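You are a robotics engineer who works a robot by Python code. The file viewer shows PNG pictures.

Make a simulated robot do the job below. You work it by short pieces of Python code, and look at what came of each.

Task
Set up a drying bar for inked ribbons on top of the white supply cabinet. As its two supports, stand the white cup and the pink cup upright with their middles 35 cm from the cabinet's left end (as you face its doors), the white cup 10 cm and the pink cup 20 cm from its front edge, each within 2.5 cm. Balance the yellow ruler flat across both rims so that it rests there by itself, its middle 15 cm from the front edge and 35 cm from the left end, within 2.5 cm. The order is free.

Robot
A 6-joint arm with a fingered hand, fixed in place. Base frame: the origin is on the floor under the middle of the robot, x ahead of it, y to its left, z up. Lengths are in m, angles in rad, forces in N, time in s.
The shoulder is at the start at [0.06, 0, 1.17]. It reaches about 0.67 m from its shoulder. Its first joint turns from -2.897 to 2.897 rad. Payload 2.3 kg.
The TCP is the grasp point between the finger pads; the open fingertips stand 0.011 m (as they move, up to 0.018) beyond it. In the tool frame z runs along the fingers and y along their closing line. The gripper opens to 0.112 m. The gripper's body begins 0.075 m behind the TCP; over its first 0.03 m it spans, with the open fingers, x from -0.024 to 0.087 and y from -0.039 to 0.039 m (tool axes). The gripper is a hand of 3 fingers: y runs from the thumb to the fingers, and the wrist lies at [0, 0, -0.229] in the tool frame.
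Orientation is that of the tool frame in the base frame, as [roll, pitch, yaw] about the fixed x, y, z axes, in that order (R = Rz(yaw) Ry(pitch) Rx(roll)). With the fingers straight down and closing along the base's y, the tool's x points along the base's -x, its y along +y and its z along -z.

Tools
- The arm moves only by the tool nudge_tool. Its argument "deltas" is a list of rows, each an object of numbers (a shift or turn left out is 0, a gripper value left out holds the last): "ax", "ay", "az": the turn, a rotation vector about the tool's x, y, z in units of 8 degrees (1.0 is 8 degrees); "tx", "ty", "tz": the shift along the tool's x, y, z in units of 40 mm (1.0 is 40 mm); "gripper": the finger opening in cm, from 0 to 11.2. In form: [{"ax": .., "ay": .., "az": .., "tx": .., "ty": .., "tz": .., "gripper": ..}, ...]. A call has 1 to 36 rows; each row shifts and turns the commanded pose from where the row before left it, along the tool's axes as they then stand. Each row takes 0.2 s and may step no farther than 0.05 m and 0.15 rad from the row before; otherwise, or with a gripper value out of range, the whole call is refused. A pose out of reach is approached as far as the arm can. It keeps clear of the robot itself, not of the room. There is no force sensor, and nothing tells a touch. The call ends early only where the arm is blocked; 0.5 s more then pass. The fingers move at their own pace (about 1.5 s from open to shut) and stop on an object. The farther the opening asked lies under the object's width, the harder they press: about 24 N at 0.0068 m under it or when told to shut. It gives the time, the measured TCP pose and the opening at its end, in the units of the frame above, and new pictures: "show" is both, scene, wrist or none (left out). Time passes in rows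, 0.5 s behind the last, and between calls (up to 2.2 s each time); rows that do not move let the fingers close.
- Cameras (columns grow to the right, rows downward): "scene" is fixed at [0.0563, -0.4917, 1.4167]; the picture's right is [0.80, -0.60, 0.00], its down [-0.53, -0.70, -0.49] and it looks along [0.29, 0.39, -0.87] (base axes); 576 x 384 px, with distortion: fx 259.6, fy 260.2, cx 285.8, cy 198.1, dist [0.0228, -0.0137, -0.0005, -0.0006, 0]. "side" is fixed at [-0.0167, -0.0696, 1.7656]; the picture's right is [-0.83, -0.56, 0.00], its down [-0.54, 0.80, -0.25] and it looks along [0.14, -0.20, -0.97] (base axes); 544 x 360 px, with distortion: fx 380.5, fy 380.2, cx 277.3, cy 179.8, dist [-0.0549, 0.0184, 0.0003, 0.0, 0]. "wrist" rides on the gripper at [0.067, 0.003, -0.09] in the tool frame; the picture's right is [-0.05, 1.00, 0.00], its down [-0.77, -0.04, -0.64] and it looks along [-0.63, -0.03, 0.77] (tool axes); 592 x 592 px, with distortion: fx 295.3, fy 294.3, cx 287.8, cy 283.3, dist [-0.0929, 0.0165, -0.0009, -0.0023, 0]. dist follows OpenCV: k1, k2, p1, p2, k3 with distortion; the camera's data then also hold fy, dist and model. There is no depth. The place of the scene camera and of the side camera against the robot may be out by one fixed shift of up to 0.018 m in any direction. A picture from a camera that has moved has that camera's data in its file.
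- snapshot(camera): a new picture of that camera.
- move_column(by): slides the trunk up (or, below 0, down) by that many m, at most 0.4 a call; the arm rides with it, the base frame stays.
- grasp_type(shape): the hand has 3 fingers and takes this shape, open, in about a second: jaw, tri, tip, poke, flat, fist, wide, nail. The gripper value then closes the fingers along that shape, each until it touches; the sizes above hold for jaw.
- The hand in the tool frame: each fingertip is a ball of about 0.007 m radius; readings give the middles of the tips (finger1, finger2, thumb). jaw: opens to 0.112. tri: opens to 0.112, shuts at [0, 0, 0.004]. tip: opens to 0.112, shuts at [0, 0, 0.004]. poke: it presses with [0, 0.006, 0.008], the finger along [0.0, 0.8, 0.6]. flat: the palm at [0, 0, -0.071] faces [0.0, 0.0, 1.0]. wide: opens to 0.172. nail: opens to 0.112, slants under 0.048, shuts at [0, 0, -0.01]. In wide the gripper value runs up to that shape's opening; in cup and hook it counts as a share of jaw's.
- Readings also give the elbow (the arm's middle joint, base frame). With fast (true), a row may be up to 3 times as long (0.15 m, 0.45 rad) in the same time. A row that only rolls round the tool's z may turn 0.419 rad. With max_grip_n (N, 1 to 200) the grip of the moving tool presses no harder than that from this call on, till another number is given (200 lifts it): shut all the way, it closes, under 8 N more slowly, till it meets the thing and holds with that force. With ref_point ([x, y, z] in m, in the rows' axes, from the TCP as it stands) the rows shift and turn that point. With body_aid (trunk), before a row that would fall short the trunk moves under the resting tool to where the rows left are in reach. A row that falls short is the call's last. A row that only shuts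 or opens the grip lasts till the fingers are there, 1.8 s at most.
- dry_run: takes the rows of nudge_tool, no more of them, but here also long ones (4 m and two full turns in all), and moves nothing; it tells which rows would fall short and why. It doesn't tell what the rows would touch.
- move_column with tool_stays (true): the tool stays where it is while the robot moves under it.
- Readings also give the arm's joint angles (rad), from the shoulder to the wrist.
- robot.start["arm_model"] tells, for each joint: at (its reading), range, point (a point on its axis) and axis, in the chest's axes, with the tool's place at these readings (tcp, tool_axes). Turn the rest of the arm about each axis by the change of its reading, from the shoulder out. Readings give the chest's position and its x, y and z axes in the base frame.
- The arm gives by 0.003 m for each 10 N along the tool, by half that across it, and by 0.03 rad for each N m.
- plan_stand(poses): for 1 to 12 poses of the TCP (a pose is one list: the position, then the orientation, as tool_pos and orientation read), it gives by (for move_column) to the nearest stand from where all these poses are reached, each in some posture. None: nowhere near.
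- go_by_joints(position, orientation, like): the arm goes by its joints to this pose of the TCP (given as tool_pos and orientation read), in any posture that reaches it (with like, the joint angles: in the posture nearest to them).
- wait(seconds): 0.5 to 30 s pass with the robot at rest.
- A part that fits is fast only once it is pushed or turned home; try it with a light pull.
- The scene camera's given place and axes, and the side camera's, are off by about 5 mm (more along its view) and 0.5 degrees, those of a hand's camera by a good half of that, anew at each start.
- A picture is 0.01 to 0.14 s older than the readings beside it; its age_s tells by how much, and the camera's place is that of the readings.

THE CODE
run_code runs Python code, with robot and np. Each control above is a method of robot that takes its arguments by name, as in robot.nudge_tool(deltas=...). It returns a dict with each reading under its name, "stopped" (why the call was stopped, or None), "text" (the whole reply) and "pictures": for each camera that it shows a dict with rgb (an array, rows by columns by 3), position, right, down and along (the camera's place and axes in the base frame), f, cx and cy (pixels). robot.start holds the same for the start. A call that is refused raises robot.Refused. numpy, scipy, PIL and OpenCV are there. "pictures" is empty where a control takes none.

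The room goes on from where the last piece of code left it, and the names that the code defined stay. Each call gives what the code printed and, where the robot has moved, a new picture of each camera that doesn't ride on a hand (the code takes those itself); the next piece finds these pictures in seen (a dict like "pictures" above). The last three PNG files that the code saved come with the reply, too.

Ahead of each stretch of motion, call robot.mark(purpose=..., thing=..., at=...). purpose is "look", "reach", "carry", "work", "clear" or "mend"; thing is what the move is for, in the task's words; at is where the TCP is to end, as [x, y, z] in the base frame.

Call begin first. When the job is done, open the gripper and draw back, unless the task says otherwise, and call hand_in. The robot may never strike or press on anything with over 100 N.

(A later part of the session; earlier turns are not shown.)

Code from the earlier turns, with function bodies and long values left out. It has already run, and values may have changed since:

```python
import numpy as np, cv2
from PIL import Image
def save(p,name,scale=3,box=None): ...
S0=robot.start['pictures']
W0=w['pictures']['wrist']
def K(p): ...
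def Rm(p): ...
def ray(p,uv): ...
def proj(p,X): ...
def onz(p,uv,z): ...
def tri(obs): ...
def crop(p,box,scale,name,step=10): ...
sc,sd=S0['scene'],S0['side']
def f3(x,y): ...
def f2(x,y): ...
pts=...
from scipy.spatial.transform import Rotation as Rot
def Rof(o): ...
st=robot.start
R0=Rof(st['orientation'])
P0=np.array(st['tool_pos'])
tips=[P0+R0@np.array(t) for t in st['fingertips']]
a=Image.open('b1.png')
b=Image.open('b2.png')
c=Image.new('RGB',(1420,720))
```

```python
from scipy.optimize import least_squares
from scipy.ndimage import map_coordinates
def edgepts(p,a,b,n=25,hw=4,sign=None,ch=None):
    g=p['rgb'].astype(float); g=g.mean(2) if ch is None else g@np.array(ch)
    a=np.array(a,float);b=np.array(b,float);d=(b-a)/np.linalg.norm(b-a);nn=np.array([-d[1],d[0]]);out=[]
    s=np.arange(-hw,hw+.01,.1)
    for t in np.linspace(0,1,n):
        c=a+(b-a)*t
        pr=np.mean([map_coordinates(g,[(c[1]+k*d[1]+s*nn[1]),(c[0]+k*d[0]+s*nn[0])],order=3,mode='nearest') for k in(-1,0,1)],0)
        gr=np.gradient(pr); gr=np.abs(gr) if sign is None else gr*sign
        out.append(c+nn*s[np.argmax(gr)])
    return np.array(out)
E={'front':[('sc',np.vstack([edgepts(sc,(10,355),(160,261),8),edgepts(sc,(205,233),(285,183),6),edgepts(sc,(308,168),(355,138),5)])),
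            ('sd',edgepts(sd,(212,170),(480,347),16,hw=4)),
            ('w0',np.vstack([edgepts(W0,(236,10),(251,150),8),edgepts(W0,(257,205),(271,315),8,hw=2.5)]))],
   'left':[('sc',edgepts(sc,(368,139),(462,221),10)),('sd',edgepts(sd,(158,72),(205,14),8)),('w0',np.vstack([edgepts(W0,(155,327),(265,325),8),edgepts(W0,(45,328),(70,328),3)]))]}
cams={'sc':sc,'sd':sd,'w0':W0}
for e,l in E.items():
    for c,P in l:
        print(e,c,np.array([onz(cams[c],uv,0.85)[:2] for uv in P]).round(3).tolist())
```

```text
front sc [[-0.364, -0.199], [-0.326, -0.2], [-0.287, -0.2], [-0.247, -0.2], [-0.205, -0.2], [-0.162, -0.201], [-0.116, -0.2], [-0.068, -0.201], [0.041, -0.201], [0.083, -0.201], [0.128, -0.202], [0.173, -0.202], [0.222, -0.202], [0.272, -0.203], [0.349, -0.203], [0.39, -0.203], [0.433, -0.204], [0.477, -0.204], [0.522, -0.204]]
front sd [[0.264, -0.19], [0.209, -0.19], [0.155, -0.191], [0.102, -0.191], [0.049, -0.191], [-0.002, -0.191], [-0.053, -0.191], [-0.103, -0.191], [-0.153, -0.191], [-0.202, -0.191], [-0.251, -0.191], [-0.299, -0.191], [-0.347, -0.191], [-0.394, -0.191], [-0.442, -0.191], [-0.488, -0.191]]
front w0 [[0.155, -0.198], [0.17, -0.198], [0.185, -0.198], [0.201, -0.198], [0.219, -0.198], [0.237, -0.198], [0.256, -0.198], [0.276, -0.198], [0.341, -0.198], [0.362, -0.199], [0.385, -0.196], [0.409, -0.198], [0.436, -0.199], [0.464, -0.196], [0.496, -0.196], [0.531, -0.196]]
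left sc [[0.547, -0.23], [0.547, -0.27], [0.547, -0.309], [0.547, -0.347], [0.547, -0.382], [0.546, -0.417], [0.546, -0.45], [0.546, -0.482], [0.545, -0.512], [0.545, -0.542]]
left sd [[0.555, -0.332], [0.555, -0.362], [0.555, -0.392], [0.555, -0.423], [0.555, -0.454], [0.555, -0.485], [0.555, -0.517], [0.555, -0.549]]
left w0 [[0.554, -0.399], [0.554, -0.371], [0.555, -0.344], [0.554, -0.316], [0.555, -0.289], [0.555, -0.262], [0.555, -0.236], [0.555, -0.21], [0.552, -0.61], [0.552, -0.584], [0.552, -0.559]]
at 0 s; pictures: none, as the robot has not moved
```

```python
feat={ # name: (height over top or None, obs)
'rn-':('r',{'sc':(278.7,164.8),'sd':(187.6,180.1),'w0':(302.9,162.7)}),
'rn+':('r',{'sc':(288.7,158.5),'sd':(176.7,172.7),'w0':(303.7,192.9)}),
'rf-':('r',{'sc':(361.3,256.3),'sd':(259.1,85.8),'w0':(35.4,181.9)}),
'rf+':('r',{'sc':(371.7,247.3),'sd':(249.2,79.2),'w0':(49.2,208.1)}),
'corner':(0,{'sc':(361.2,133.5),'w0':(271.9,324.9)}),
'stain':(0,{'sc':(300.7,220),'sd':(242.3,140.6),'w0':(140.2,118.8)}),
'smudge':(0,{'sc':(314.2,249.2),'sd':(265.9,121.9),'w0':(64.5,105.2)}),
'tA':(0,{'sc':(118.6,311),'sd':(370.6,254)}),'tB':(0,{'sc':(131.6,343),'sd':(385.4,229.6)}),
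'tC':(0,{'sc':(80.1,379.3),'sd':(419.1,251.3)}),'tD':(0,{'sc':(68.9,376.1),'sd':(421.8,261)}),
'tE':(0,{'sc':(63.1,357.4),'sd':(414.5,274.3)}),'tF':(0,{'sc':(69.5,343.3),'sd':(405.3,277.1)}),
'c1':(None,{'sc':(409.3,274.1),'sd':(262.2,50.8)}),'c2':(None,{'sc':(420.2,285.3),'sd':(268.1,43.4)}),
'c3':(None,{'sc':(411.2,293.9),'sd':(276.8,48.5)}),'c4':(None,{'sc':(400.3,282.4),'sd':(270.9,56)}),
}
known=[('sc',tips[2],(284.5,125),1.),('sc',tips[0],(241.7,88.7),1.),('sc',tips[1],(250,84.5),1.),('sd',tips[2],(200.1,128.1),1.5)]
def adj(p,t,r,local=False):
    q=dict(p); R=Rm(p)
    q['position']=p['position']+(R@t if local else t)
    R=R@Rot.from_rotvec(r).as_matrix()
    q['right'],q['down'],q['along']=R.T; return q
def mk(x):
    C={}
    for c,p in cams.items():
        if c=='sc': C[c]=adj(p,x[0:3]+Rm(p)@x[3:6],x[6:9])
        elif c=='sd': C[c]=adj(p,x[0:3]+Rm(p)@x[9:12],x[12:15])
        else: C[c]=adj(p,x[15:18],x[18:21],True)
    return C
def bundle(verbose=True):
    names=list(feat)
    def res(x):
        C=mk(x); zt,yf,xl,th=x[21:25]; r=[]
        r+=list(x[0:3]/.009)+list(x[3:6]/[.003,.003,.006])+list(x[6:9]/.006)+list(x[9:12]/[.003,.003,.006])+list(x[12:15]/.006)+list(x[15:18]/.002)+list(x[18:21]/.004)
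        for i,n in enumerate(names):
            X=x[25+3*i:28+3*i]; h,o=feat[n]
            if h is not None: r.append((X[2]-zt-(0.003 if h=='r' else h))/(.001 if h=='r' else .0003))
            for c,uv in o.items(): r+=list((proj(C[c],X)[0]-uv)/(0.6 if c[0]=='s' else 1.0))
        for c,X,uv,s in known: r+=list((proj(C[c],X)[0]-uv)/s)
        ex=np.array([np.cos(th),np.sin(th)]);ey=np.array([-ex[1],ex[0]])
        for e,l in E.items():
            for c,P in l:
                Q=np.array([onz(C[c],uv,zt)[:2] for uv in P])-[xl,yf]
                r+=list(Q@(ey if e=='front' else ex)/.002)
        return np.array(r)
    x0=np.r_[np.zeros(21),.85,-.198,.555,0,np.concatenate([tri([(cams[c],uv) for c,uv in feat[n][1].items()])[0] for n in names])]
    s=least_squares(res,x0,loss='soft_l1',x_scale=0.01)
    x=s.x; cov=np.linalg.inv(s.jac.T@s.jac); sg=np.sqrt(np.diag(cov))
    C=mk(x)
    if verbose:
        print('cost',s.cost,len(s.fun)); print(x[:21].round(4).reshape(-1,3)); print('zt,yf,xl,th',x[21:25].round(4),sg[21:25].round(4))
        for i,n in enumerate(names):
            X=x[25+3*i:28+3*i]; print(n,X.round(4),{c:np.round(proj(C[c],X)[0]-uv,1).tolist() for c,uv in feat[n][1].items()})
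        for c,X,uv,s_ in known: print(c,(proj(C[c],X)[0]-uv).round(1))
    return x,C
xb,C=bundle()
```

```text
cost 10.19758839081653 202
[[ 0.001   0.0005  0.0095]
 [ 0.0007 -0.0023 -0.0013]
 [ 0.0008 -0.0059 -0.0012]
 [ 0.0017  0.0003  0.0015]
 [ 0.0013  0.0077  0.0027]
 [ 0.0004  0.0014  0.0019]
 [-0.0026 -0.0024 -0.0009]]
zt,yf,xl,th [ 0.859  -0.1978  0.5483 -0.0031] [0.0043 0.002  0.0051 0.0036]
rn- [ 0.2921 -0.1431  0.8619] {'sc': [-0.1, -0.1], 'sd': [-0.0, -0.1], 'w0': [-0.1, -0.0]}
rn+ [ 0.3263 -0.1429  0.862 ] {'sc': [-0.1, -0.0], 'sd': [-0.0, -0.0], 'w0': [-0.1, -0.0]}
rf- [ 0.2916 -0.4547  0.8617] {'sc': [-0.0, -0.3], 'sd': [0.1, -0.0], 'w0': [-0.3, 0.0]}
rf+ [ 0.3247 -0.4549  0.8621] {'sc': [0.2, 0.0], 'sd': [-0.2, 0.2], 'w0': [-0.1, -0.3]}
corner [ 0.5488 -0.1973  0.859 ] {'sc': [-0.0, 0.3], 'w0': [0.3, 0.3]}
stain [ 0.2389 -0.3052  0.859 ] {'sc': [-0.1, 0.2], 'sd': [0.6, -0.0], 'w0': [0.5, 0.5]}
smudge [ 0.2187 -0.3799  0.859 ] {'sc': [-0.0, 0.2], 'sd': [0.1, 0.2], 'w0': [0.0, 0.3]}
tA [-0.1772 -0.2407  0.859 ] {'sc': [0.1, 0.1], 'sd': [0.0, 0.1]}
tB [-0.1773 -0.3109  0.859 ] {'sc': [-0.0, 0.1], 'sd': [-0.1, 0.0]}
tC [-0.2724 -0.311   0.859 ] {'sc': [0.3, -0.0], 'sd': [0.3, 0.3]}
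tD [-0.2878 -0.294   0.859 ] {'sc': [0.1, 0.2], 'sd': [-0.2, 0.2]}
tE [-0.2883 -0.2574  0.859 ] {'sc': [0.1, 0.2], 'sd': [-0.2, 0.2]}
tF [-0.2725 -0.2401  0.859 ] {'sc': [-0.2, 0.1], 'sd': [-0.3, -0.1]}
c1 [ 0.3424 -0.5434  0.8678] {'sc': [0.1, -0.0], 'sd': [0.1, 0.1]}
c2 [ 0.3426 -0.5719  0.8673] {'sc': [0.0, -0.0], 'sd': [0.0, 0.0]}
c3 [ 0.3141 -0.5718  0.8677] {'sc': [-0.0, 0.0], 'sd': [-0.0, -0.1]}
c4 [ 0.3141 -0.5434  0.8677] {'sc': [0.0, -0.0], 'sd': [0.0, 0.0]}
sc [ 0.1 -0.9]
sc [0.4 0.2]
sc [0.3 0.3]
sd [-1.   0.5]
at 0 s; pictures: none, as the robot has not moved
```

```python
zt,yf,xl=xb[21:24]
def cpt(box,s,L): return [((x+.0)/s-.5+box[0],(y+.0)/s-.5+box[1]) for x,y in L]
rim={'white':{'sc':cpt((150,220),8,[(350,157),(430,180),(480,240),(495,310),(470,400),(400,465),(290,497),(200,462),(150,390),(152,310),(200,220),(270,172)]),
              'sd':cpt((280,100),8,[(335,605),(420,630),(475,690),(484,770),(440,850),(350,883),(260,858),(208,790),(202,715),(250,635)])},
     'pink':{'sc':cpt((150,220),8,[(770,612),(860,645),(920,720),(938,810),(915,910),(850,985),(740,1014),(640,975),(585,900),(575,810),(605,710),(680,635)]),
             'sd':cpt((280,100),8,[(525,167),(600,187),(655,245),(667,310),(630,380),(545,410),(460,383),(412,320),(406,260),(450,190)])}}
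cup={}
for k,o in rim.items():
    def res(x):
        return np.concatenate([[np.linalg.norm(onz(C[c],uv,x[2])[:2]-x[:2])-x[3] for uv in L] for c,L in o.items()])
    s=least_squares(res,[0,-.3,.95,.04]); cup[k]=s.x; print(k,s.x.round(4),'h',round(s.x[2]-zt,4),np.abs(s.fun).max().round(4))
def circ(c,r,n=60): 
    a=np.linspace(0,2*np.pi,n); return np.c_[c[0]+r*np.cos(a),c[1]+r*np.sin(a),np.full(n,c[2])]
def overlay(p,curves,box,scale,name,rgb=None):
    im=(p['rgb'] if rgb is None else rgb)[box[1]:box[3],box[0]:box[2]]
    im=cv2.resize(im,None,fx=scale,fy=scale,interpolation=cv2.INTER_CUBIC).copy()
    for cv_ in curves:
        for uv in proj(p,cv_):
            if np.all(np.abs(uv)<5000): cv2.circle(im,(int((uv[0]-box[0]+.5)*scale),int((uv[1]-box[1]+.5)*scale)),1,(0,0,255),-1)
    Image.fromarray(im).save(name)
cv_=[]
for k,x in cup.items(): cv_+=[circ(x[:3],x[3]),circ([x[0],x[1],zt],x[3])]
overlay(C['sc'],cv_,(150,220,300,370),7,'a.png'); overlay(C['sd'],cv_,(280,100,390,230),8,'b.png')
```

```text
white [-0.0028 -0.2778  0.9607  0.0392] h 0.1017 0.0016
pink [ 0.0223 -0.4219  0.9598  0.0372] h 0.1007 0.0012
at 0 s; pictures: a.png, b.png
```

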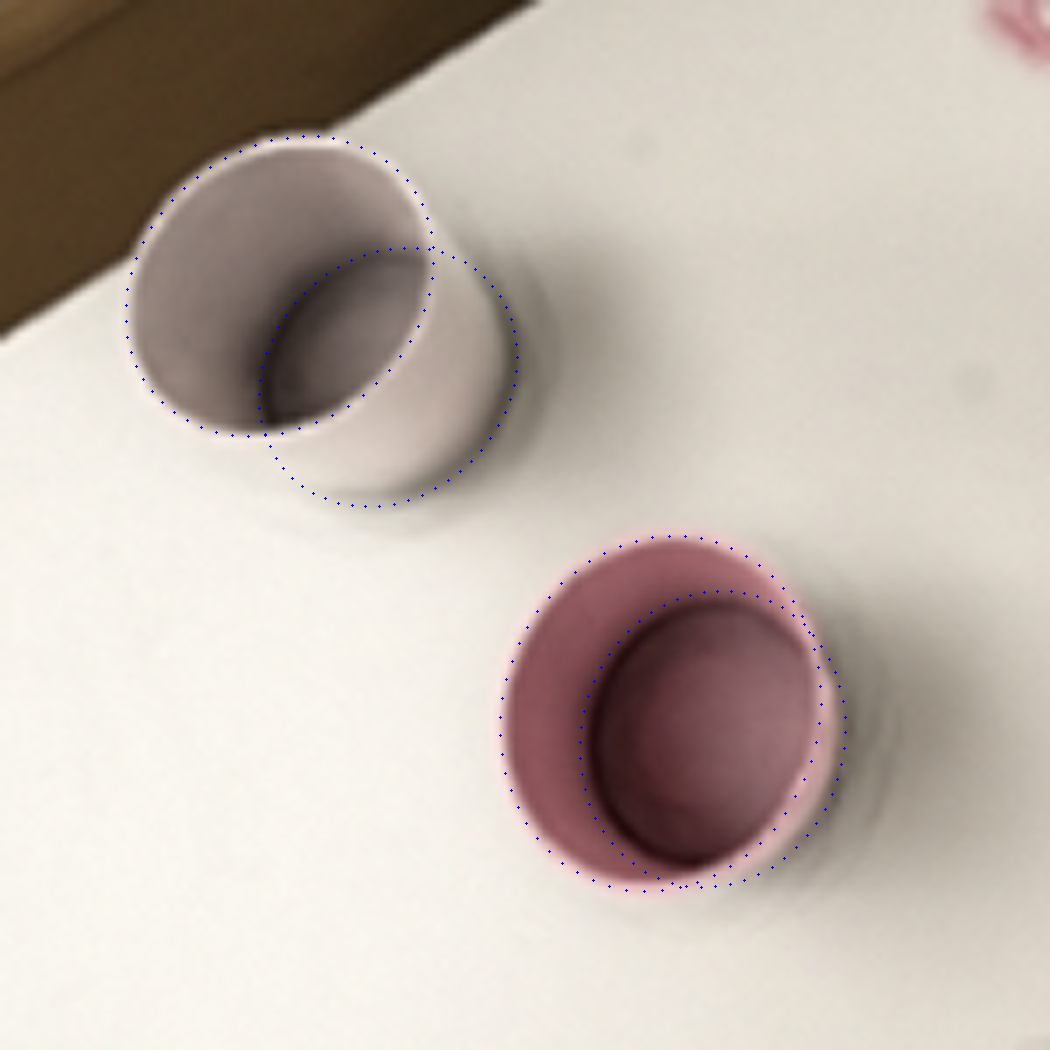

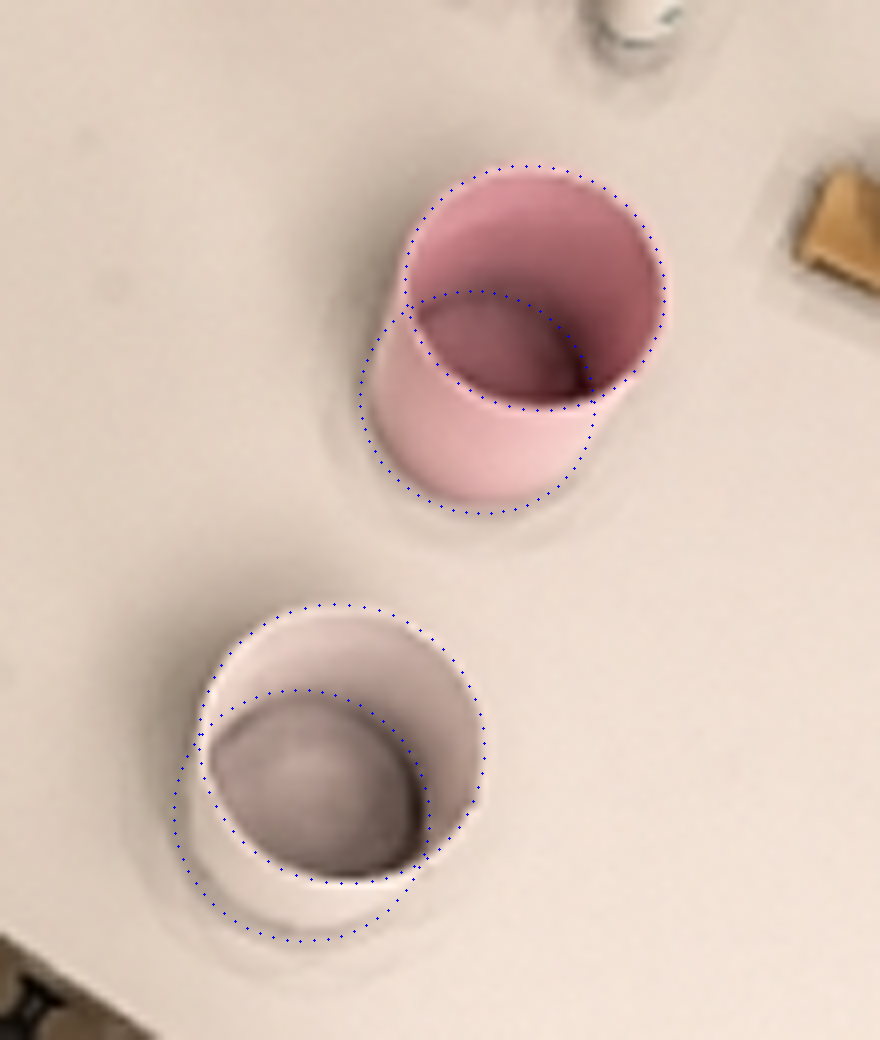

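```python
def onplane(p,uv,X0,n):
    d=ray(p,uv); return p['position']+d*((X0-p['position'])@n)/(d@n)
def tool(X): return (X-P0)@R0
# thumb joints seen in wrist (hinge caps on +x side) and scene
for n,o in {'thumb j1':[(C['sc'],(274.2,101.5)),(C['w0'],f2(211,661))],'thumb j2':[(C['sc'],(279.3,118)),(C['w0'],f2(223,549))]}.items():
    X,r=tri(o); print(n,tool(X).round(4),r)
for uv in [(270.5,76),(279,101),(283,117),(284.5,125)]:
    print(uv, tool(onplane(C['sc'],uv,P0,R0[:,0])).round(4))
for n,uv,xx in [('f1 j1',f2(990,598),.018),('f1 j2',f2(960,481),.017),('f1 base',f2(885,940),.018),('th base',f2(310,965),.01),('th j1',f2(211,661),.009),('th j2',f2(223,549),.008)]:
    print(n, tool(onplane(C['w0'],uv,P0+R0[:,0]*xx,R0[:,0])).round(4))
# other things
for n,o in {'glue top':[(C['sc'],f3(920,1150)),(C['sd'],f3(1100,258))],'tape end':[(C['sc'],f3(1158,922)),(C['sd'],f3(892,180))],'tape roll':[(C['sc'],f3(1068,1085)),(C['sd'],f3(1020,208))],'platform corner':[(C['sc'],f3(635,370)),(C['sd'],f3(610,648))]}.items():
    X,r=tri(o); print(n,X.round(3),r)
for uv in [f3(1316,790),f3(1350,822)]: print('bottle base',onz(C['sc'],uv,zt).round(3))
for uv in [f3(1175,390),f3(1262,445),f3(1352,503),f3(1290,635)]: print('stamps',onz(C['sd'],uv,zt+.02).round(3))
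for uv in [f3(610,645),f3(1128,990),f3(368,980)]: print('platform',onz(C['sd'],uv,1.02).round(3))
```

```text
thumb j1 [ 0.0096 -0.0484 -0.0399] [array([-0.1,  0.2]), array([0.3, 1.4])]
thumb j2 [ 0.0087 -0.06   -0.0133] [array([-0.,  0.]), array([0. , 0.3])]
(270.5, 76) [-0.     -0.0277 -0.0701]
(279, 101) [ 0.     -0.0486 -0.0365]
(283, 117) [ 0.     -0.0589 -0.0097]
(284.5, 125) [ 0.     -0.063   0.0058]
f1 j1 [ 0.018   0.0489 -0.0408]
f1 j2 [ 0.017   0.0595 -0.0135]
f1 base [ 0.018   0.0227 -0.076 ]
th base [ 0.01   -0.0226 -0.0748]
th j1 [ 0.009  -0.0493 -0.0388]
th j2 [ 0.008  -0.0609 -0.0122]
glue top [ 0.049 -0.546  0.977] [array([-1.1,  1.6]), array([-1. , -0.3])]
tape end [ 0.24  -0.553  0.905] [array([-0.5,  0.3]), array([-0.3, -0.3])]
tape roll [ 0.131 -0.577  0.93 ] [array([-0.8,  0.8]), array([-0.6, -0.4])]
platform corner [ 0.167 -0.089  1.042] [array([-1.5,  1. ]), array([-1.5, -1.1])]
bottle base [ 0.416 -0.566  0.859]
bottle base [ 0.416 -0.595  0.859]
stamps [-0.061 -0.534  0.879]
stamps [-0.146 -0.533  0.879]
stamps [-0.233 -0.531  0.879]
stamps [-0.242 -0.404  0.879]
platform [ 0.17  -0.091  1.02 ]
platform [-0.229 -0.095  1.02 ]
platform [0.17  0.166 1.02 ]
at 0 s; pictures: none, as the robot has not moved
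```

```python
from scipy.spatial.transform import Slerp
from math import comb
Rg=np.array([[0,1,0],[1,0,0],[0,0,-1.]]).T  # tool x=+y, y=+x, z=-z
print(np.linalg.det(Rg)); og=Rot.from_matrix(Rg).as_euler('xyz'); print(og)
cmd={'p':P0.copy(),'R':R0.copy()}
def bez(cp,n=400):
    cp=np.array(cp,float);k=len(cp)-1;t=np.linspace(0,1,n)[:,None]
    return sum(comb(k,i)*t**i*(1-t)**(k-i)*cp[i] for i in range(k+1))
def path(cps,R1=None,n=None,vmax=0.035,grip=None,p0=None,Rs=None,ease=True):
    """cps: Bezier control points after the present one; returns poses"""
    p0=cmd['p'] if p0 is None else p0; Rs=cmd['R'] if Rs is None else Rs; R1=Rs if R1 is None else R1
    B=bez([p0]+list(cps)); s=np.r_[0,np.cumsum(np.linalg.norm(np.diff(B,axis=0),axis=1))]
    ang=np.linalg.norm(Rot.from_matrix(Rs.T@R1).as_rotvec())
    if n is None: n=int(max(2,np.ceil(s[-1]*1.35/vmax),np.ceil(ang*1.35/0.14)))
    tm=(np.arange(n)+.5)/n; v=np.minimum(1,np.sin(np.pi/2*np.minimum(1,np.minimum(tm,1-tm)/.3))) if ease else np.ones(n)
    u=np.cumsum(v)/v.sum(); u[-1]=1
    sl=Slerp([0,1],Rot.from_matrix([Rs,R1]))
    return [(np.array([np.interp(a*s[-1],s,B[:,j]) for j in range(3)]),sl(a).as_matrix(),grip) for a in u]
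def rows(poses):
    p,R=cmd['p'],cmd['R'];out=[]
    for q,Q,g in poses:
        t=R.T@(q-p)/.04; a=Rot.from_matrix(R.T@Q).as_rotvec()/np.radians(8)
        r=dict(tx=t[0],ty=t[1],tz=t[2],ax=a[0],ay=a[1],az=a[2]); r={k:round(float(v),5) for k,v in r.items()}
        if g is not None: r['gripper']=float(g)
        out.append(r); p,R=q,Q
    return out
log=[]
def go(poses,**kw):
    r=robot.nudge_tool(deltas=rows(poses),**kw)
    cmd['p'],cmd['R']=poses[-1][0].copy(),poses[-1][1].copy()
    e=np.array(r['tool_pos'])-cmd['p']; er=Rot.from_matrix(Rof(r['orientation'])@cmd['R'].T).as_rotvec()
    print('stopped',r['stopped'],'t',r['clock'],'pos',r['tool_pos'],'err',e.round(4),er.round(4),'gap',r['finger_gap'],'tips',r['fingertips'],'q',r['joint angles'],'chest',r['chest position'])
    log.append(r); return r
wx,wy=cup['white'][:2]; px,py=cup['pink'][:2]
TX=xl-.35
print(robot.plan_stand(poses=[list(map(float,list(p)+list(og))) for p in [(wx,wy,.944),(wx,wy,1.02),(px,py,.944),(px,py,1.02),(TX,-.2975,.944),(TX,-.3975,.944),(.308,-.299,.86),(.308,-.299,1.0)]])['text'])
m1=path([(0.17,-0.26,1.09),(wx,wy,1.07),(wx,wy,1.005)],Rg)
print(len(m1)); print(robot.dry_run(deltas=rows(m1))['text'])
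t=m1+[(np.array(p),Rg,None) for p in [(wx,wy,.944),(TX,-.2975,.96),(TX,-.2975,1.0),(px,py,1.0),(px,py,.944),(TX,-.3975,.944),(TX,-.3975,1.0),(.308,-.299,1.0),(.308,-.299,.85),(.308,-.299,1.0),(TX,-.3475,.96),(TX,-.3475,1.1)]]
print(robot.dry_run(deltas=rows(t))['text'])
```

```text
1.0
[3.14159265 0.         1.57079633]
by: None
16
every row is in reach
fingertips at the last pose, as now bent (base frame): [[0.06, -0.269, 1.0], [0.06, -0.289, 1.0], [-0.065, -0.279, 1.001]]
every row is in reach
fingertips at the last pose, as now bent (base frame): [[0.261, -0.339, 1.095], [0.261, -0.359, 1.095], [0.136, -0.349, 1.096]]
at 0 s; pictures: scene, side
```

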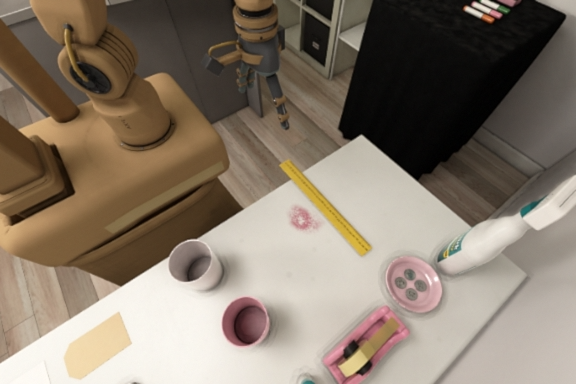

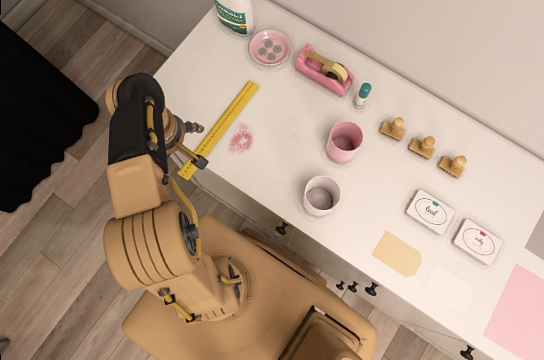

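```python
for p in [(wx,wy,.944),(wx,wy,1.02),(px,py,.944),(px,py,1.02),(TX,-.2975,.944),(TX,-.3975,.944),(.308,-.299,.86),(.308,-.299,1.0)]:
    r=robot.plan_stand(poses=[list(map(float,list(p)+list(og)))]); print(np.round(p,3), r['text'])
r=robot.plan_stand(poses=[list(map(float,list(P0)+list(st['orientation'])))]); print(r)
```

```text
[-0.003 -0.278  0.944] by: 0.0
[-0.003 -0.278  1.02 ] by: 0.0
[ 0.022 -0.422  0.944] by: None
[ 0.022 -0.422  1.02 ] by: None
[ 0.198 -0.298  0.944] by: 0.0
[ 0.198 -0.398  0.944] by: 0.0
[ 0.308 -0.299  0.86 ] by: -0.1
[ 0.308 -0.299  1.   ] by: 0.0
{'stopped': None, 'text': 'by: 0.0', 'by': 0.0, 'pictures': {}}
at 0 s; pictures: scene, side
```

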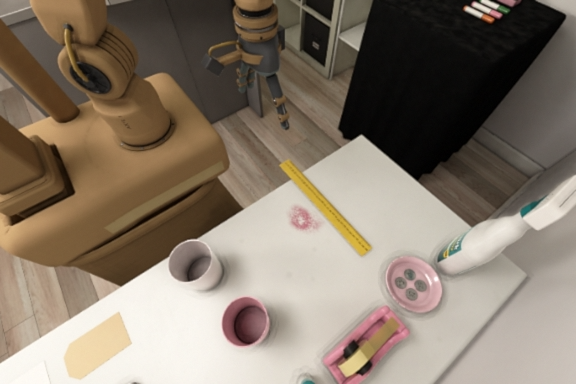

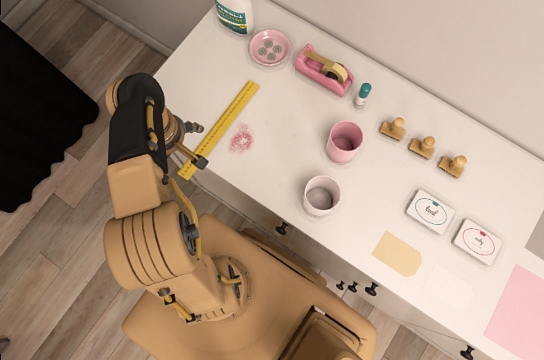

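```python
am=st['arm_model']; idx=[0,1,3,4,5,6]
def fk(q,chest=(-0.0012,-0.0004,1.1702),pts=False):
    R=np.eye(3);t=np.zeros(3);P=[]
    for i in range(7):
        a=np.array(am['axis'][i]);p=np.array(am['point'][i]);P.append(R@p+t+chest)
        if not a.any(): continue
        Ri=Rot.from_rotvec(a/np.linalg.norm(a)*(q[i]-am['at'][i])).as_matrix()
        t=R@(p-Ri@p)+t;R=R@Ri
    o=(R@np.array(am['tcp'])+t+chest,R@np.array(am['tool_axes']).T)
    return o+(np.array(P),) if pts else o
def ik(p,R,q0,chest=(-0.0012,-0.0004,1.1702)):
    def f(x):
        q=np.zeros(7);q[idx]=x;a,B=fk(q,chest);return np.r_[a-p,.2*Rot.from_matrix(B@R.T).as_rotvec()]
    s=least_squares(f,np.array(q0)[idx]);q=np.zeros(7);q[idx]=s.x
    return q,np.linalg.norm(s.fun),np.linalg.svd(s.jac)[1][-1]
q=np.array(am['at'])
for p,R,_ in m1: q,e,sv=ik(p,R,q)
for p in [(wx,wy,1.005),(wx,wy,.944),(TX,-.2975,.944),(px,py,1.0),(px,py,.944),(TX,-.3975,.944),(.308,-.299,1.0),(.308,-.299,.86),(TX,-.3475,.96)]:
    q,e,sv=ik(np.array(p),Rg,q); print(np.round(p,3),q.round(2),round(e,4),round(sv,3),fk(q,pts=True)[2][3:].round(2).tolist())
```

```text
[-0.003 -0.278  1.005] [ 1.79  0.41  0.    1.99 -0.23  0.87 -2.02] 0.0 0.067 [[0.03, -0.12, 1.37], [0.02, -0.18, 1.34], [-0.0, -0.28, 1.23], [-0.0, -0.28, 1.16]]
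[-0.003 -0.278  0.944] [ 1.79  0.6   0.    2.03 -0.15  0.59 -1.95] 0.0 0.056 [[0.03, -0.15, 1.34], [0.01, -0.21, 1.3], [-0.0, -0.28, 1.17], [-0.0, -0.28, 1.1]]
[ 0.198 -0.298  0.944] [ 1.13  0.72  0.    1.76 -0.2   0.76 -1.33] 0.0 0.06 [[0.13, -0.16, 1.32], [0.16, -0.22, 1.29], [0.2, -0.3, 1.17], [0.2, -0.3, 1.1]]
[ 0.022 -0.422  1.   ] [ 1.66  1.03  0.    0.84 -0.44  1.51 -2.1 ] 0.0 0.028 [[0.04, -0.21, 1.26], [0.03, -0.29, 1.27], [0.02, -0.42, 1.23], [0.02, -0.42, 1.16]]
[ 0.022 -0.422  0.944] [ 1.66  1.13  0.    0.9  -0.36  1.31 -2.03] 0.0 0.031 [[0.04, -0.22, 1.24], [0.03, -0.29, 1.24], [0.02, -0.42, 1.17], [0.02, -0.42, 1.1]]
[ 0.198 -0.398  0.944] [ 1.23  1.12  0.    0.94 -0.36  1.28 -1.59] 0.0 0.032 [[0.13, -0.21, 1.24], [0.16, -0.28, 1.24], [0.2, -0.4, 1.17], [0.2, -0.4, 1.1]]
[ 0.308 -0.299  1.   ] [ 0.88  0.82  0.    1.25 -0.35  1.26 -1.23] 0.0 0.045 [[0.18, -0.15, 1.3], [0.23, -0.2, 1.3], [0.31, -0.3, 1.23], [0.31, -0.3, 1.16]]
[ 0.308 -0.299  0.86 ] [ 0.88  1.2   0.    1.21 -0.22  0.85 -1.1 ] 0.0 0.044 [[0.2, -0.17, 1.23], [0.25, -0.23, 1.2], [0.31, -0.3, 1.09], [0.31, -0.3, 1.02]]
[ 0.198 -0.348  0.96 ] [ 1.19  0.84  0.    1.42 -0.28  1.03 -1.47] 0.0 0.05 [[0.13, -0.18, 1.3], [0.16, -0.24, 1.28], [0.2, -0.35, 1.19], [0.2, -0.35, 1.12]]
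at 0 s; pictures: none, as the robot has not moved
```

```python
robot.mark(purpose='reach',thing='white cup',at=[float(wx),float(wy),0.943])
r=go(m1,show='wrist')
W1=r['pictures']['wrist']
def wc(p): return adj(p,xb[15:18],xb[18:21],True)
W1=robot.snapshot(camera='wrist')['pictures']['wrist']
cv_=[]
for k,x in cup.items(): cv_+=[circ(x[:3],x[3]),circ([x[0],x[1],zt],x[3])]
cv_.append(np.c_[np.linspace(-.3,.5,100),np.full(100,yf),np.full(100,zt)])
overlay(wc(W1),cv_,(0,0,592,592),2,'a.png')
```

```text
stopped None t 4.3 pos [-0.0028, -0.2799, 1.0057] err [ 0.     -0.0021  0.0007] [-0.003   0.0026  0.0002] gap 0.1121 tips [[0.0096, 0.0616, 0.0051], [-0.0097, 0.0624, 0.0055], [-0.0002, -0.0629, 0.0039]] q [1.782, 0.412, 0.0, 1.979, -0.232, 0.867, -2.005] chest [-0.0014, 0.0004, 1.1702]
at 4 s; pictures: scene, side, a.png
```

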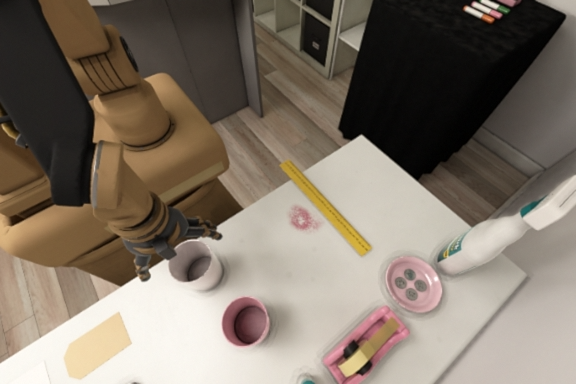

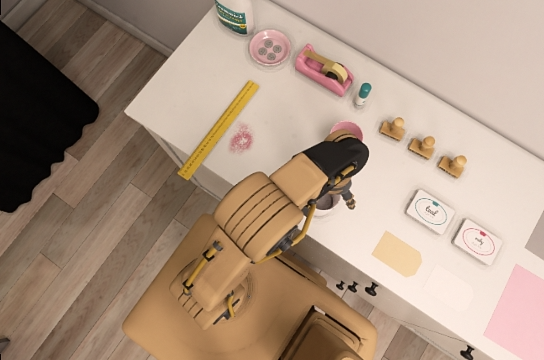

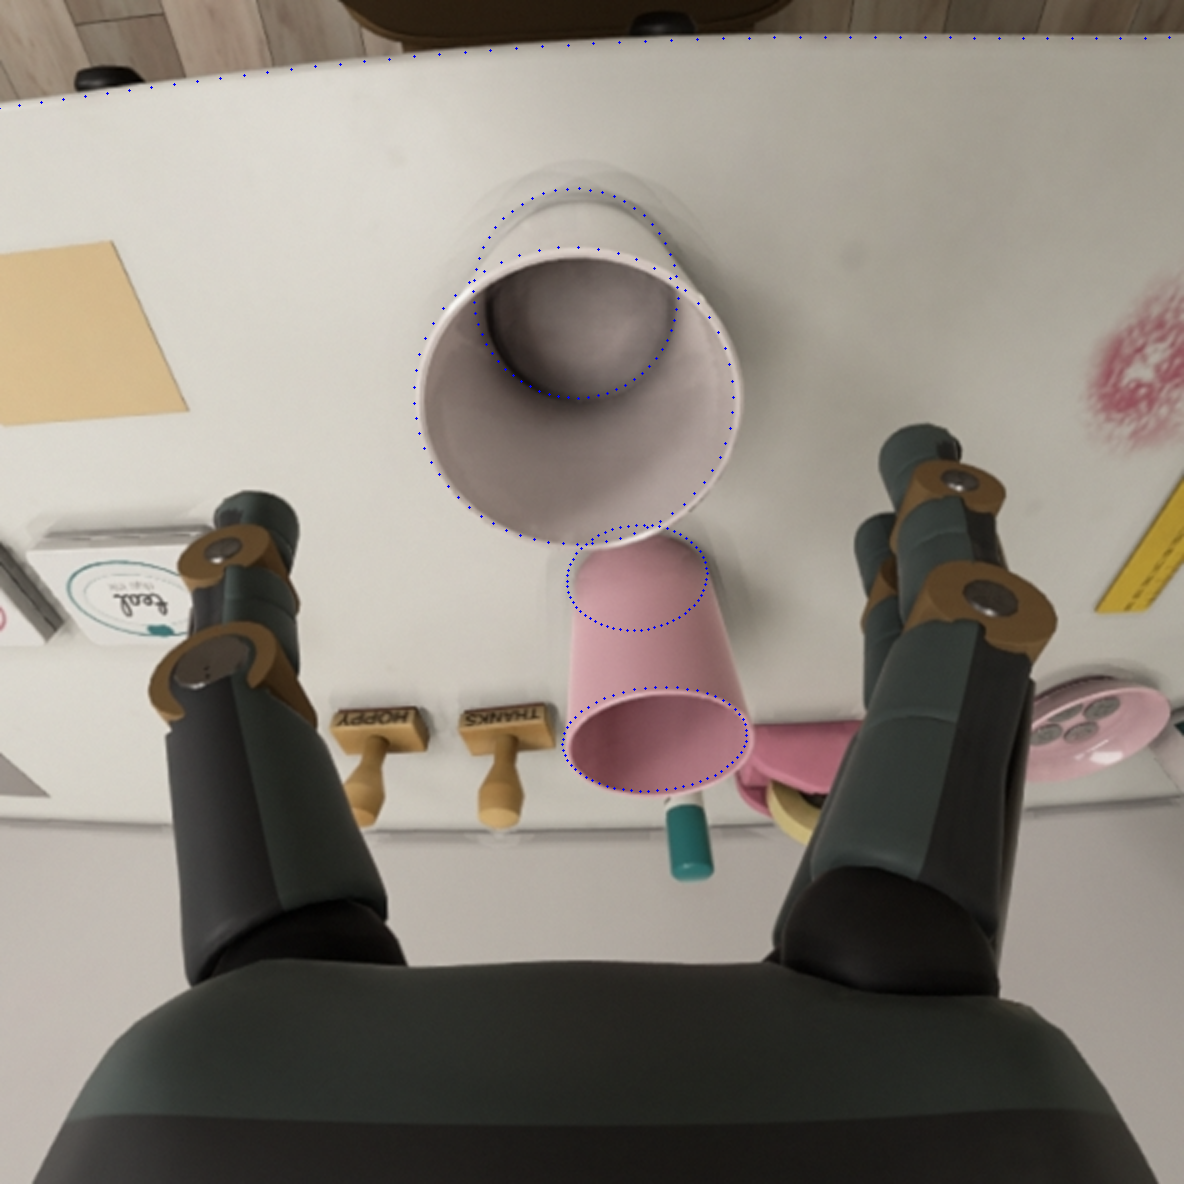

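```python
cams['w1']=W1
feat['tA'][1]['w1']=f2(111,240.5); feat['tB'][1]['w1']=f2(189,410.5)
feat['rf-'][1]['w1']=f2(1093,613); feat['rf+'][1]['w1']=f2(1144,612); feat['stain'][1]['w1']=f2(1143,366)
E['front'].append(('w1',np.vstack([edgepts(W1,(80,43),(160,32),5),edgepts(W1,(410,17),(570,17),6)])))
sd1=seen['side']
cams['sd1']=sd1
def mk(x):
    C={}
    for c,p in cams.items():
        if c[:2]=='sc': C[c]=adj(p,x[0:3]+Rm(p)@x[3:6],x[6:9])
        elif c[:2]=='sd': C[c]=adj(p,x[0:3]+Rm(p)@x[9:12],x[12:15])
        else: C[c]=adj(p,x[15:18],x[18:21],True)
    return C
E['front'].append(('sd1',edgepts(sd1,(129,116),(185,153),6,hw=2.5)))
E['left'].append(('sd1',edgepts(sd1,(129,107),(155,76),5)))
xb,C=bundle(); zt,yf,xl=xb[21:24]
rim['white']['w1']=[f2(*a) for a in [(580,254),(680,286),(738,395),(700,496),(590,545),(480,510),(420,400),(470,294)]]
rim['pink']['w1']=[f2(*a) for a in [(660,691),(735,710),(750,742),(660,793),(585,778),(567,745),(600,703)]]
for k,o in rim.items():
    def res(x):
        return np.concatenate([[np.linalg.norm(onz(C[c],uv,x[2])[:2]-x[:2])-x[3] for uv in L] for c,L in o.items()])
    s=least_squares(res,[0,-.3,.95,.04]); cup[k]=s.x; print(k,s.x.round(4),'h',round(s.x[2]-zt,4),np.abs(s.fun).max().round(4))
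```

```text
cost 12.912083899653297 234
[[ 0.0028  0.001   0.0072]
 [ 0.0002 -0.003  -0.0018]
 [ 0.001  -0.0077 -0.0011]
 [ 0.0015 -0.0002  0.0041]
 [ 0.0022  0.0098  0.0029]
 [ 0.0002  0.0011  0.0021]
 [-0.0024 -0.0053 -0.0027]]
zt,yf,xl,th [ 0.8625 -0.1982  0.5443 -0.0026] [0.0025 0.0019 0.0036 0.0036]
rn- [ 0.2907 -0.1445  0.8655] {'sc': [-0.1, -0.1], 'sd': [-0.0, -0.0], 'w0': [-0.1, 0.0]}
rn+ [ 0.3244 -0.1443  0.8656] {'sc': [-0.0, 0.0], 'sd': [-0.1, 0.0], 'w0': [-0.1, 0.0]}
rf- [ 0.2903 -0.4533  0.8652] {'sc': [0.0, -0.2], 'sd': [-0.1, 0.1], 'w0': [-0.4, -0.1], 'w1': [0.0, 0.0]}
rf+ [ 0.3232 -0.4535  0.8658] {'sc': [0.3, 0.0], 'sd': [-0.4, 0.2], 'w0': [-0.3, -0.2], 'w1': [-0.2, -0.3]}
corner [ 0.5446 -0.1981  0.8626] {'sc': [-0.0, 0.4], 'w0': [0.3, 0.4]}
stain [ 0.2381 -0.3053  0.8626] {'sc': [-0.0, 0.3], 'sd': [0.6, -0.1], 'w0': [0.2, 0.6], 'w1': [-0.1, -0.4]}
smudge [ 0.2181 -0.3791  0.8626] {'sc': [-0.0, 0.2], 'sd': [-0.0, 0.3], 'w0': [-0.1, 0.3]}
tA [-0.1746 -0.2411  0.8626] {'sc': [0.1, 0.0], 'sd': [0.0, 0.2], 'w1': [0.1, 0.0]}
tB [-0.1747 -0.3106  0.8625] {'sc': [-0.1, -0.0], 'sd': [-0.1, 0.1], 'w1': [0.1, 0.2]}
tC [-0.269  -0.311   0.8626] {'sc': [0.3, -0.0], 'sd': [0.3, 0.3]}
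tD [-0.2843 -0.2941  0.8626] {'sc': [0.1, 0.2], 'sd': [-0.2, 0.2]}
tE [-0.2848 -0.2577  0.8626] {'sc': [0.1, 0.2], 'sd': [-0.1, 0.2]}
tF [-0.2691 -0.2406  0.8625] {'sc': [-0.2, 0.1], 'sd': [-0.2, -0.1]}
c1 [ 0.3399 -0.5409  0.8728] {'sc': [0.1, -0.0], 'sd': [0.1, 0.1]}
c2 [ 0.34   -0.5689  0.8725] {'sc': [0.0, -0.0], 'sd': [0.0, 0.0]}
c3 [ 0.3119 -0.5689  0.8729] {'sc': [-0.0, 0.0], 'sd': [-0.0, -0.1]}
c4 [ 0.3119 -0.5409  0.8727] {'sc': [0.0, -0.0], 'sd': [0.0, 0.0]}
sc [ 0.1 -0.7]
sc [0.4 0.2]
sc [0.2 0.3]
sd [-1.4  0.7]
white [-0.0016 -0.2778  0.9623  0.0388] h 0.0998 0.0015
pink [ 0.0232 -0.421   0.9613  0.037 ] h 0.0988 0.0015
at 4 s; pictures: none, as the robot has not moved
```

```python
wx,wy=cup['white'][:2]; px,py=cup['pink'][:2]; TX=xl-.35
off=np.array([0.0005,0.0018,-0.0005])
g=np.array([wx,wy,0.944])+off
robot.mark(purpose='reach',thing='white cup',at=[float(wx),float(wy),0.944])
m=path([(g[0],g[1],0.98),g],vmax=0.018)
m+=[(g,Rg,None),(g,Rg,6.0)]
r=go(m,max_grip_n=15)
W2=robot.snapshot(camera='wrist')['pictures']['wrist']
cv_=[]
for k,x in cup.items(): cv_+=[circ(x[:3],x[3]),circ([x[0],x[1],zt],x[3])]
overlay(wc(W2),cv_,(0,0,592,592),2,'a.png')
```

```text
stopped None t 7.6 pos [-0.0003, -0.2782, 0.9436] err [ 0.0008 -0.0022  0.0001] [-0.005   0.0026  0.0002] gap 0.0563 tips [[0.0101, 0.0362, 0.0048], [-0.0101, 0.0347, 0.0038], [0.0003, -0.0352, 0.0045]] q [1.778, 0.602, 0.0, 2.032, -0.152, 0.583, -1.923] chest [-0.0015, 0.0004, 1.1702]
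at 8 s; pictures: scene, side, a.png
```

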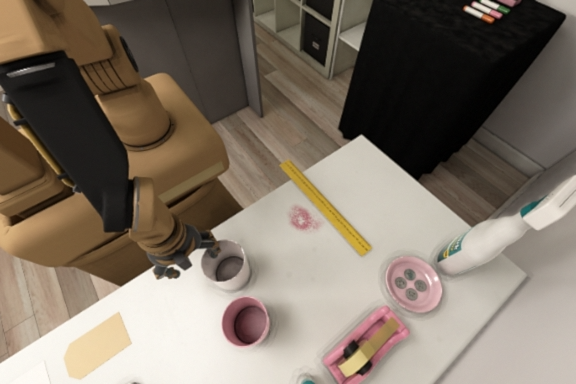

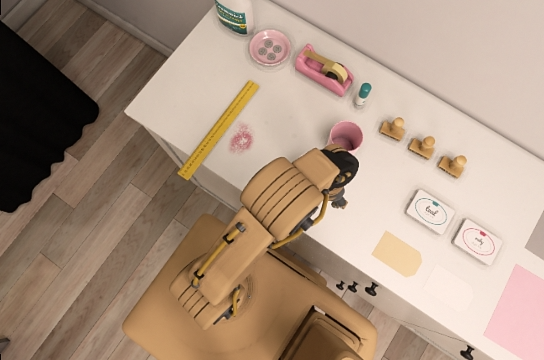

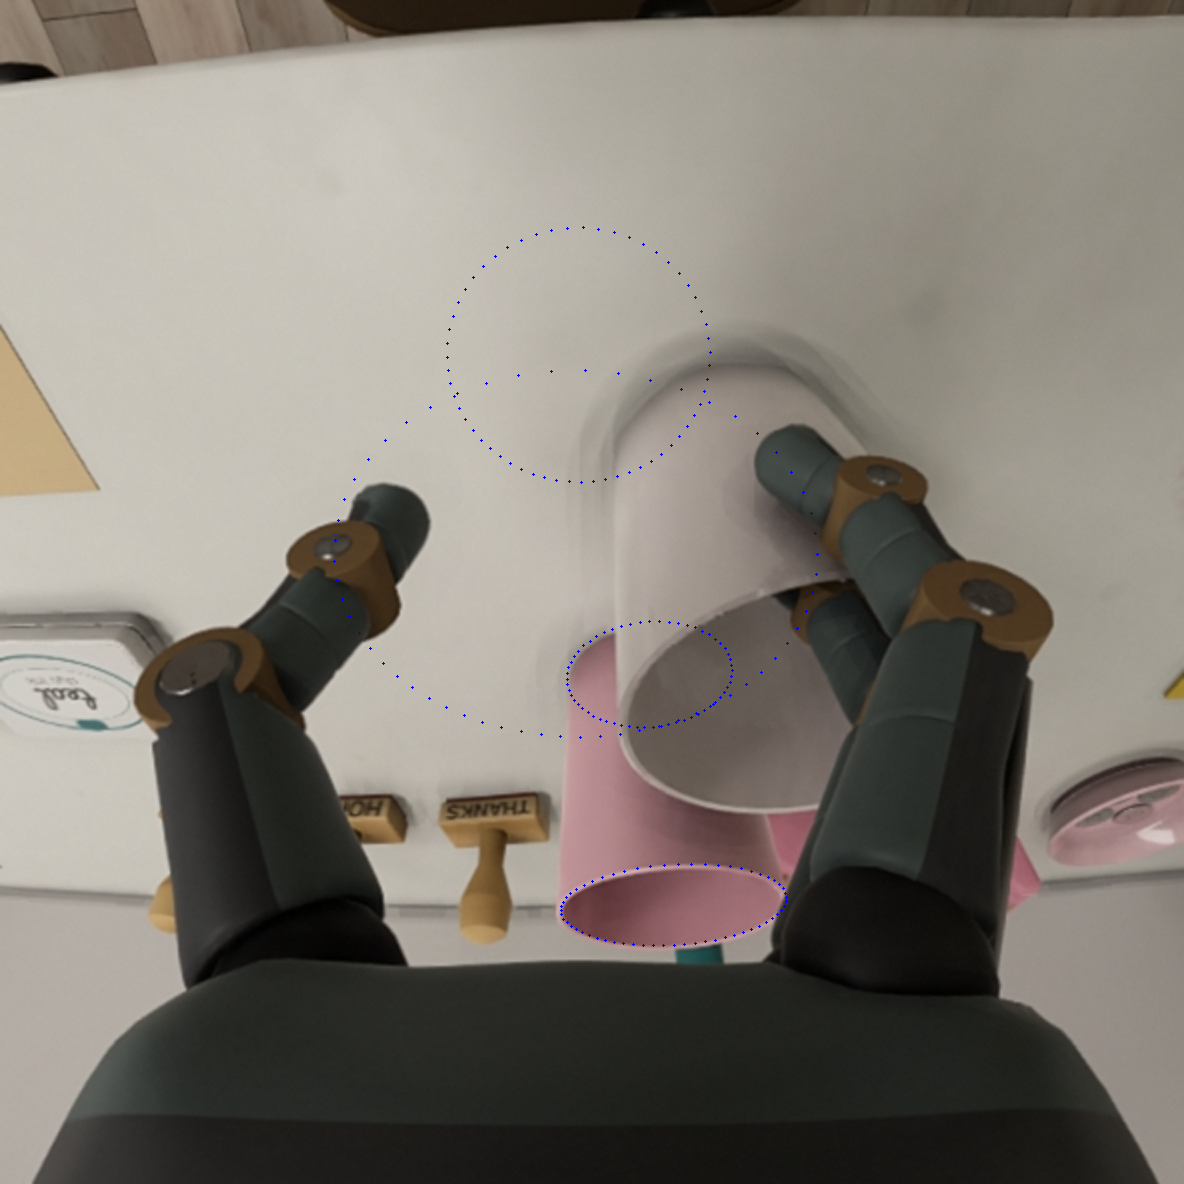

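```python
print(r['text'])
sc2=adj(seen['scene'],xb[0:3]+Rm(sc)@xb[3:6],xb[6:9])
def SC(p): return adj(p,xb[0:3]+Rm(p)@xb[3:6],xb[6:9])
def SD(p): return adj(p,xb[0:3]+Rm(p)@xb[9:12],xb[12:15])
crop(sc2,(140,210,290,360),7,'a.png')
W2b=robot.snapshot(camera='wrist')['pictures']['wrist']
crop(W2b,(270,150,480,440),4,'b.png',20)
```

```text
clock: 7.6
tool_pos: [-0.0003, -0.2782, 0.9436]
orientation: [-3.139, 0.005, 1.571]
finger_gap: 0.0563
shape: jaw
fingertips: [[0.0101, 0.0362, 0.0048], [-0.0101, 0.0347, 0.0038], [0.0003, -0.0352, 0.0045]]
joint angles: [1.778, 0.602, 0.0, 2.032, -0.152, 0.583, -1.923]
elbow: [0.0274, -0.1494, 1.3403]
joints allow a turn about the tool's z of: [4.887, -1.047]
trunk travel left (down, up): [-0.525, 0.065]
chest position: [-0.0015, 0.0004, 1.1702]
chest axes: [[1.0, 0.0, 0.0015], [0.0, 1.0, -0.0002], [-0.0015, 0.0002, 1.0]]
at 8 s; pictures: a.png, b.png
```

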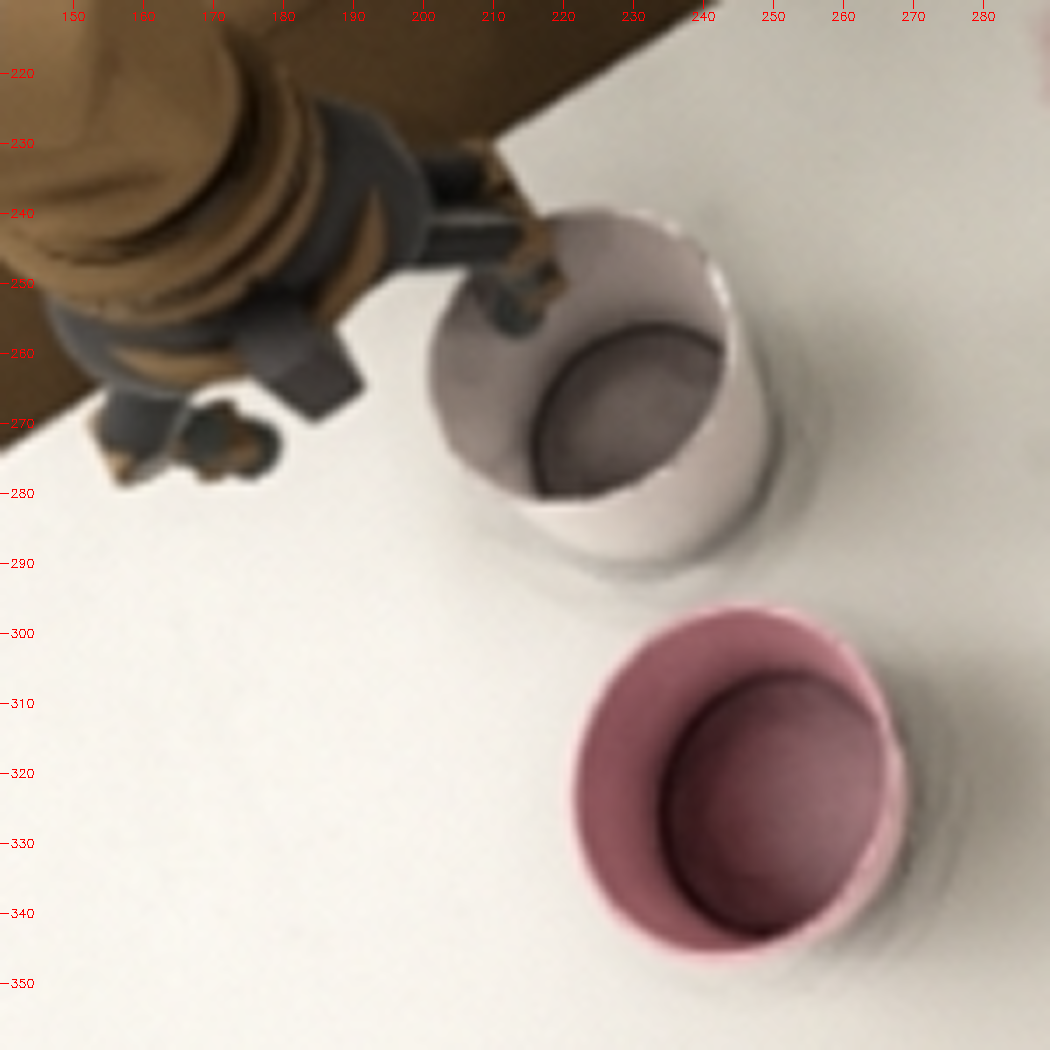

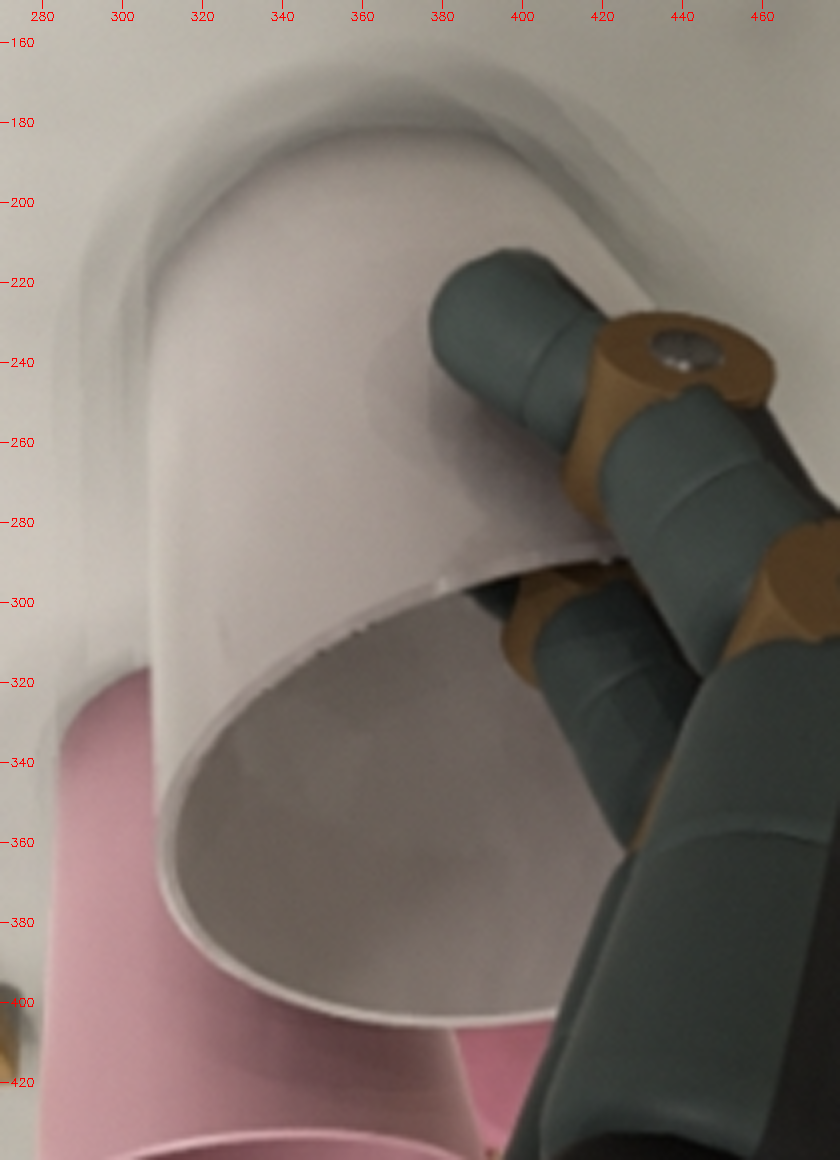

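```python
w2=wc(W2b)
obs=[(sc2,cpt((140,210),7,[(590,208),(670,228),(718,280),(727,350),(700,430),(640,483),(560,503),(480,478),(440,430),(429,370),(445,310)])),
     (w2,cpt((270,150),4,[(600,555),(450,586),(330,645),(230,720),(175,810),(172,890),(230,970),(340,1012),(450,1023),(540,1019)]))]
def fitrim(obs,x0,tilt=False,r=None):
    def res(x):
        n=np.array([x[4],x[5],1.]) if tilt else np.array([0,0,1.]); n/=np.linalg.norm(n)
        rr=x[3] if r is None else r
        return np.concatenate([[np.linalg.norm(onplane(p,uv,x[:3],n)-x[:3])-rr for uv in L] for p,L in obs]+[[1e-3*(x[3]-rr)]])
    s=least_squares(res,list(x0)+([0,0] if tilt else [])); print(s.x.round(4),'res',np.abs(s.fun).max().round(4)); return s.x
a=fitrim(obs,[.04,-.31,.96,.039]); b=fitrim(obs,[.04,-.31,.96,.039],True)
Pn=np.array(r['tool_pos']);Rn=Rof(r['orientation'])
for t in r['fingertips']:
    T=Pn+Rn@t; print(T.round(4),np.linalg.norm(T[:2]-a[:2]).round(4))
overlay(w2,[circ(a[:3],a[3]),circ([a[0],a[1],zt],.0355)],(270,150,480,440),4,'b.png')
overlay(sc2,[circ(a[:3],a[3]),circ([a[0],a[1],zt],.0355)],(140,210,290,360),6,'a.png')
```

```text
[ 0.0453 -0.3131  0.9624  0.0387] res 0.0009
[ 0.0453 -0.3131  0.9622  0.0386  0.001   0.0101] res 0.0009
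[ 0.0359 -0.2681  0.9387] 0.0459
[ 0.0344 -0.2883  0.9398] 0.0271
[-0.0355 -0.2779  0.9392] 0.0881
at 8 s; pictures: b.png, a.png
```

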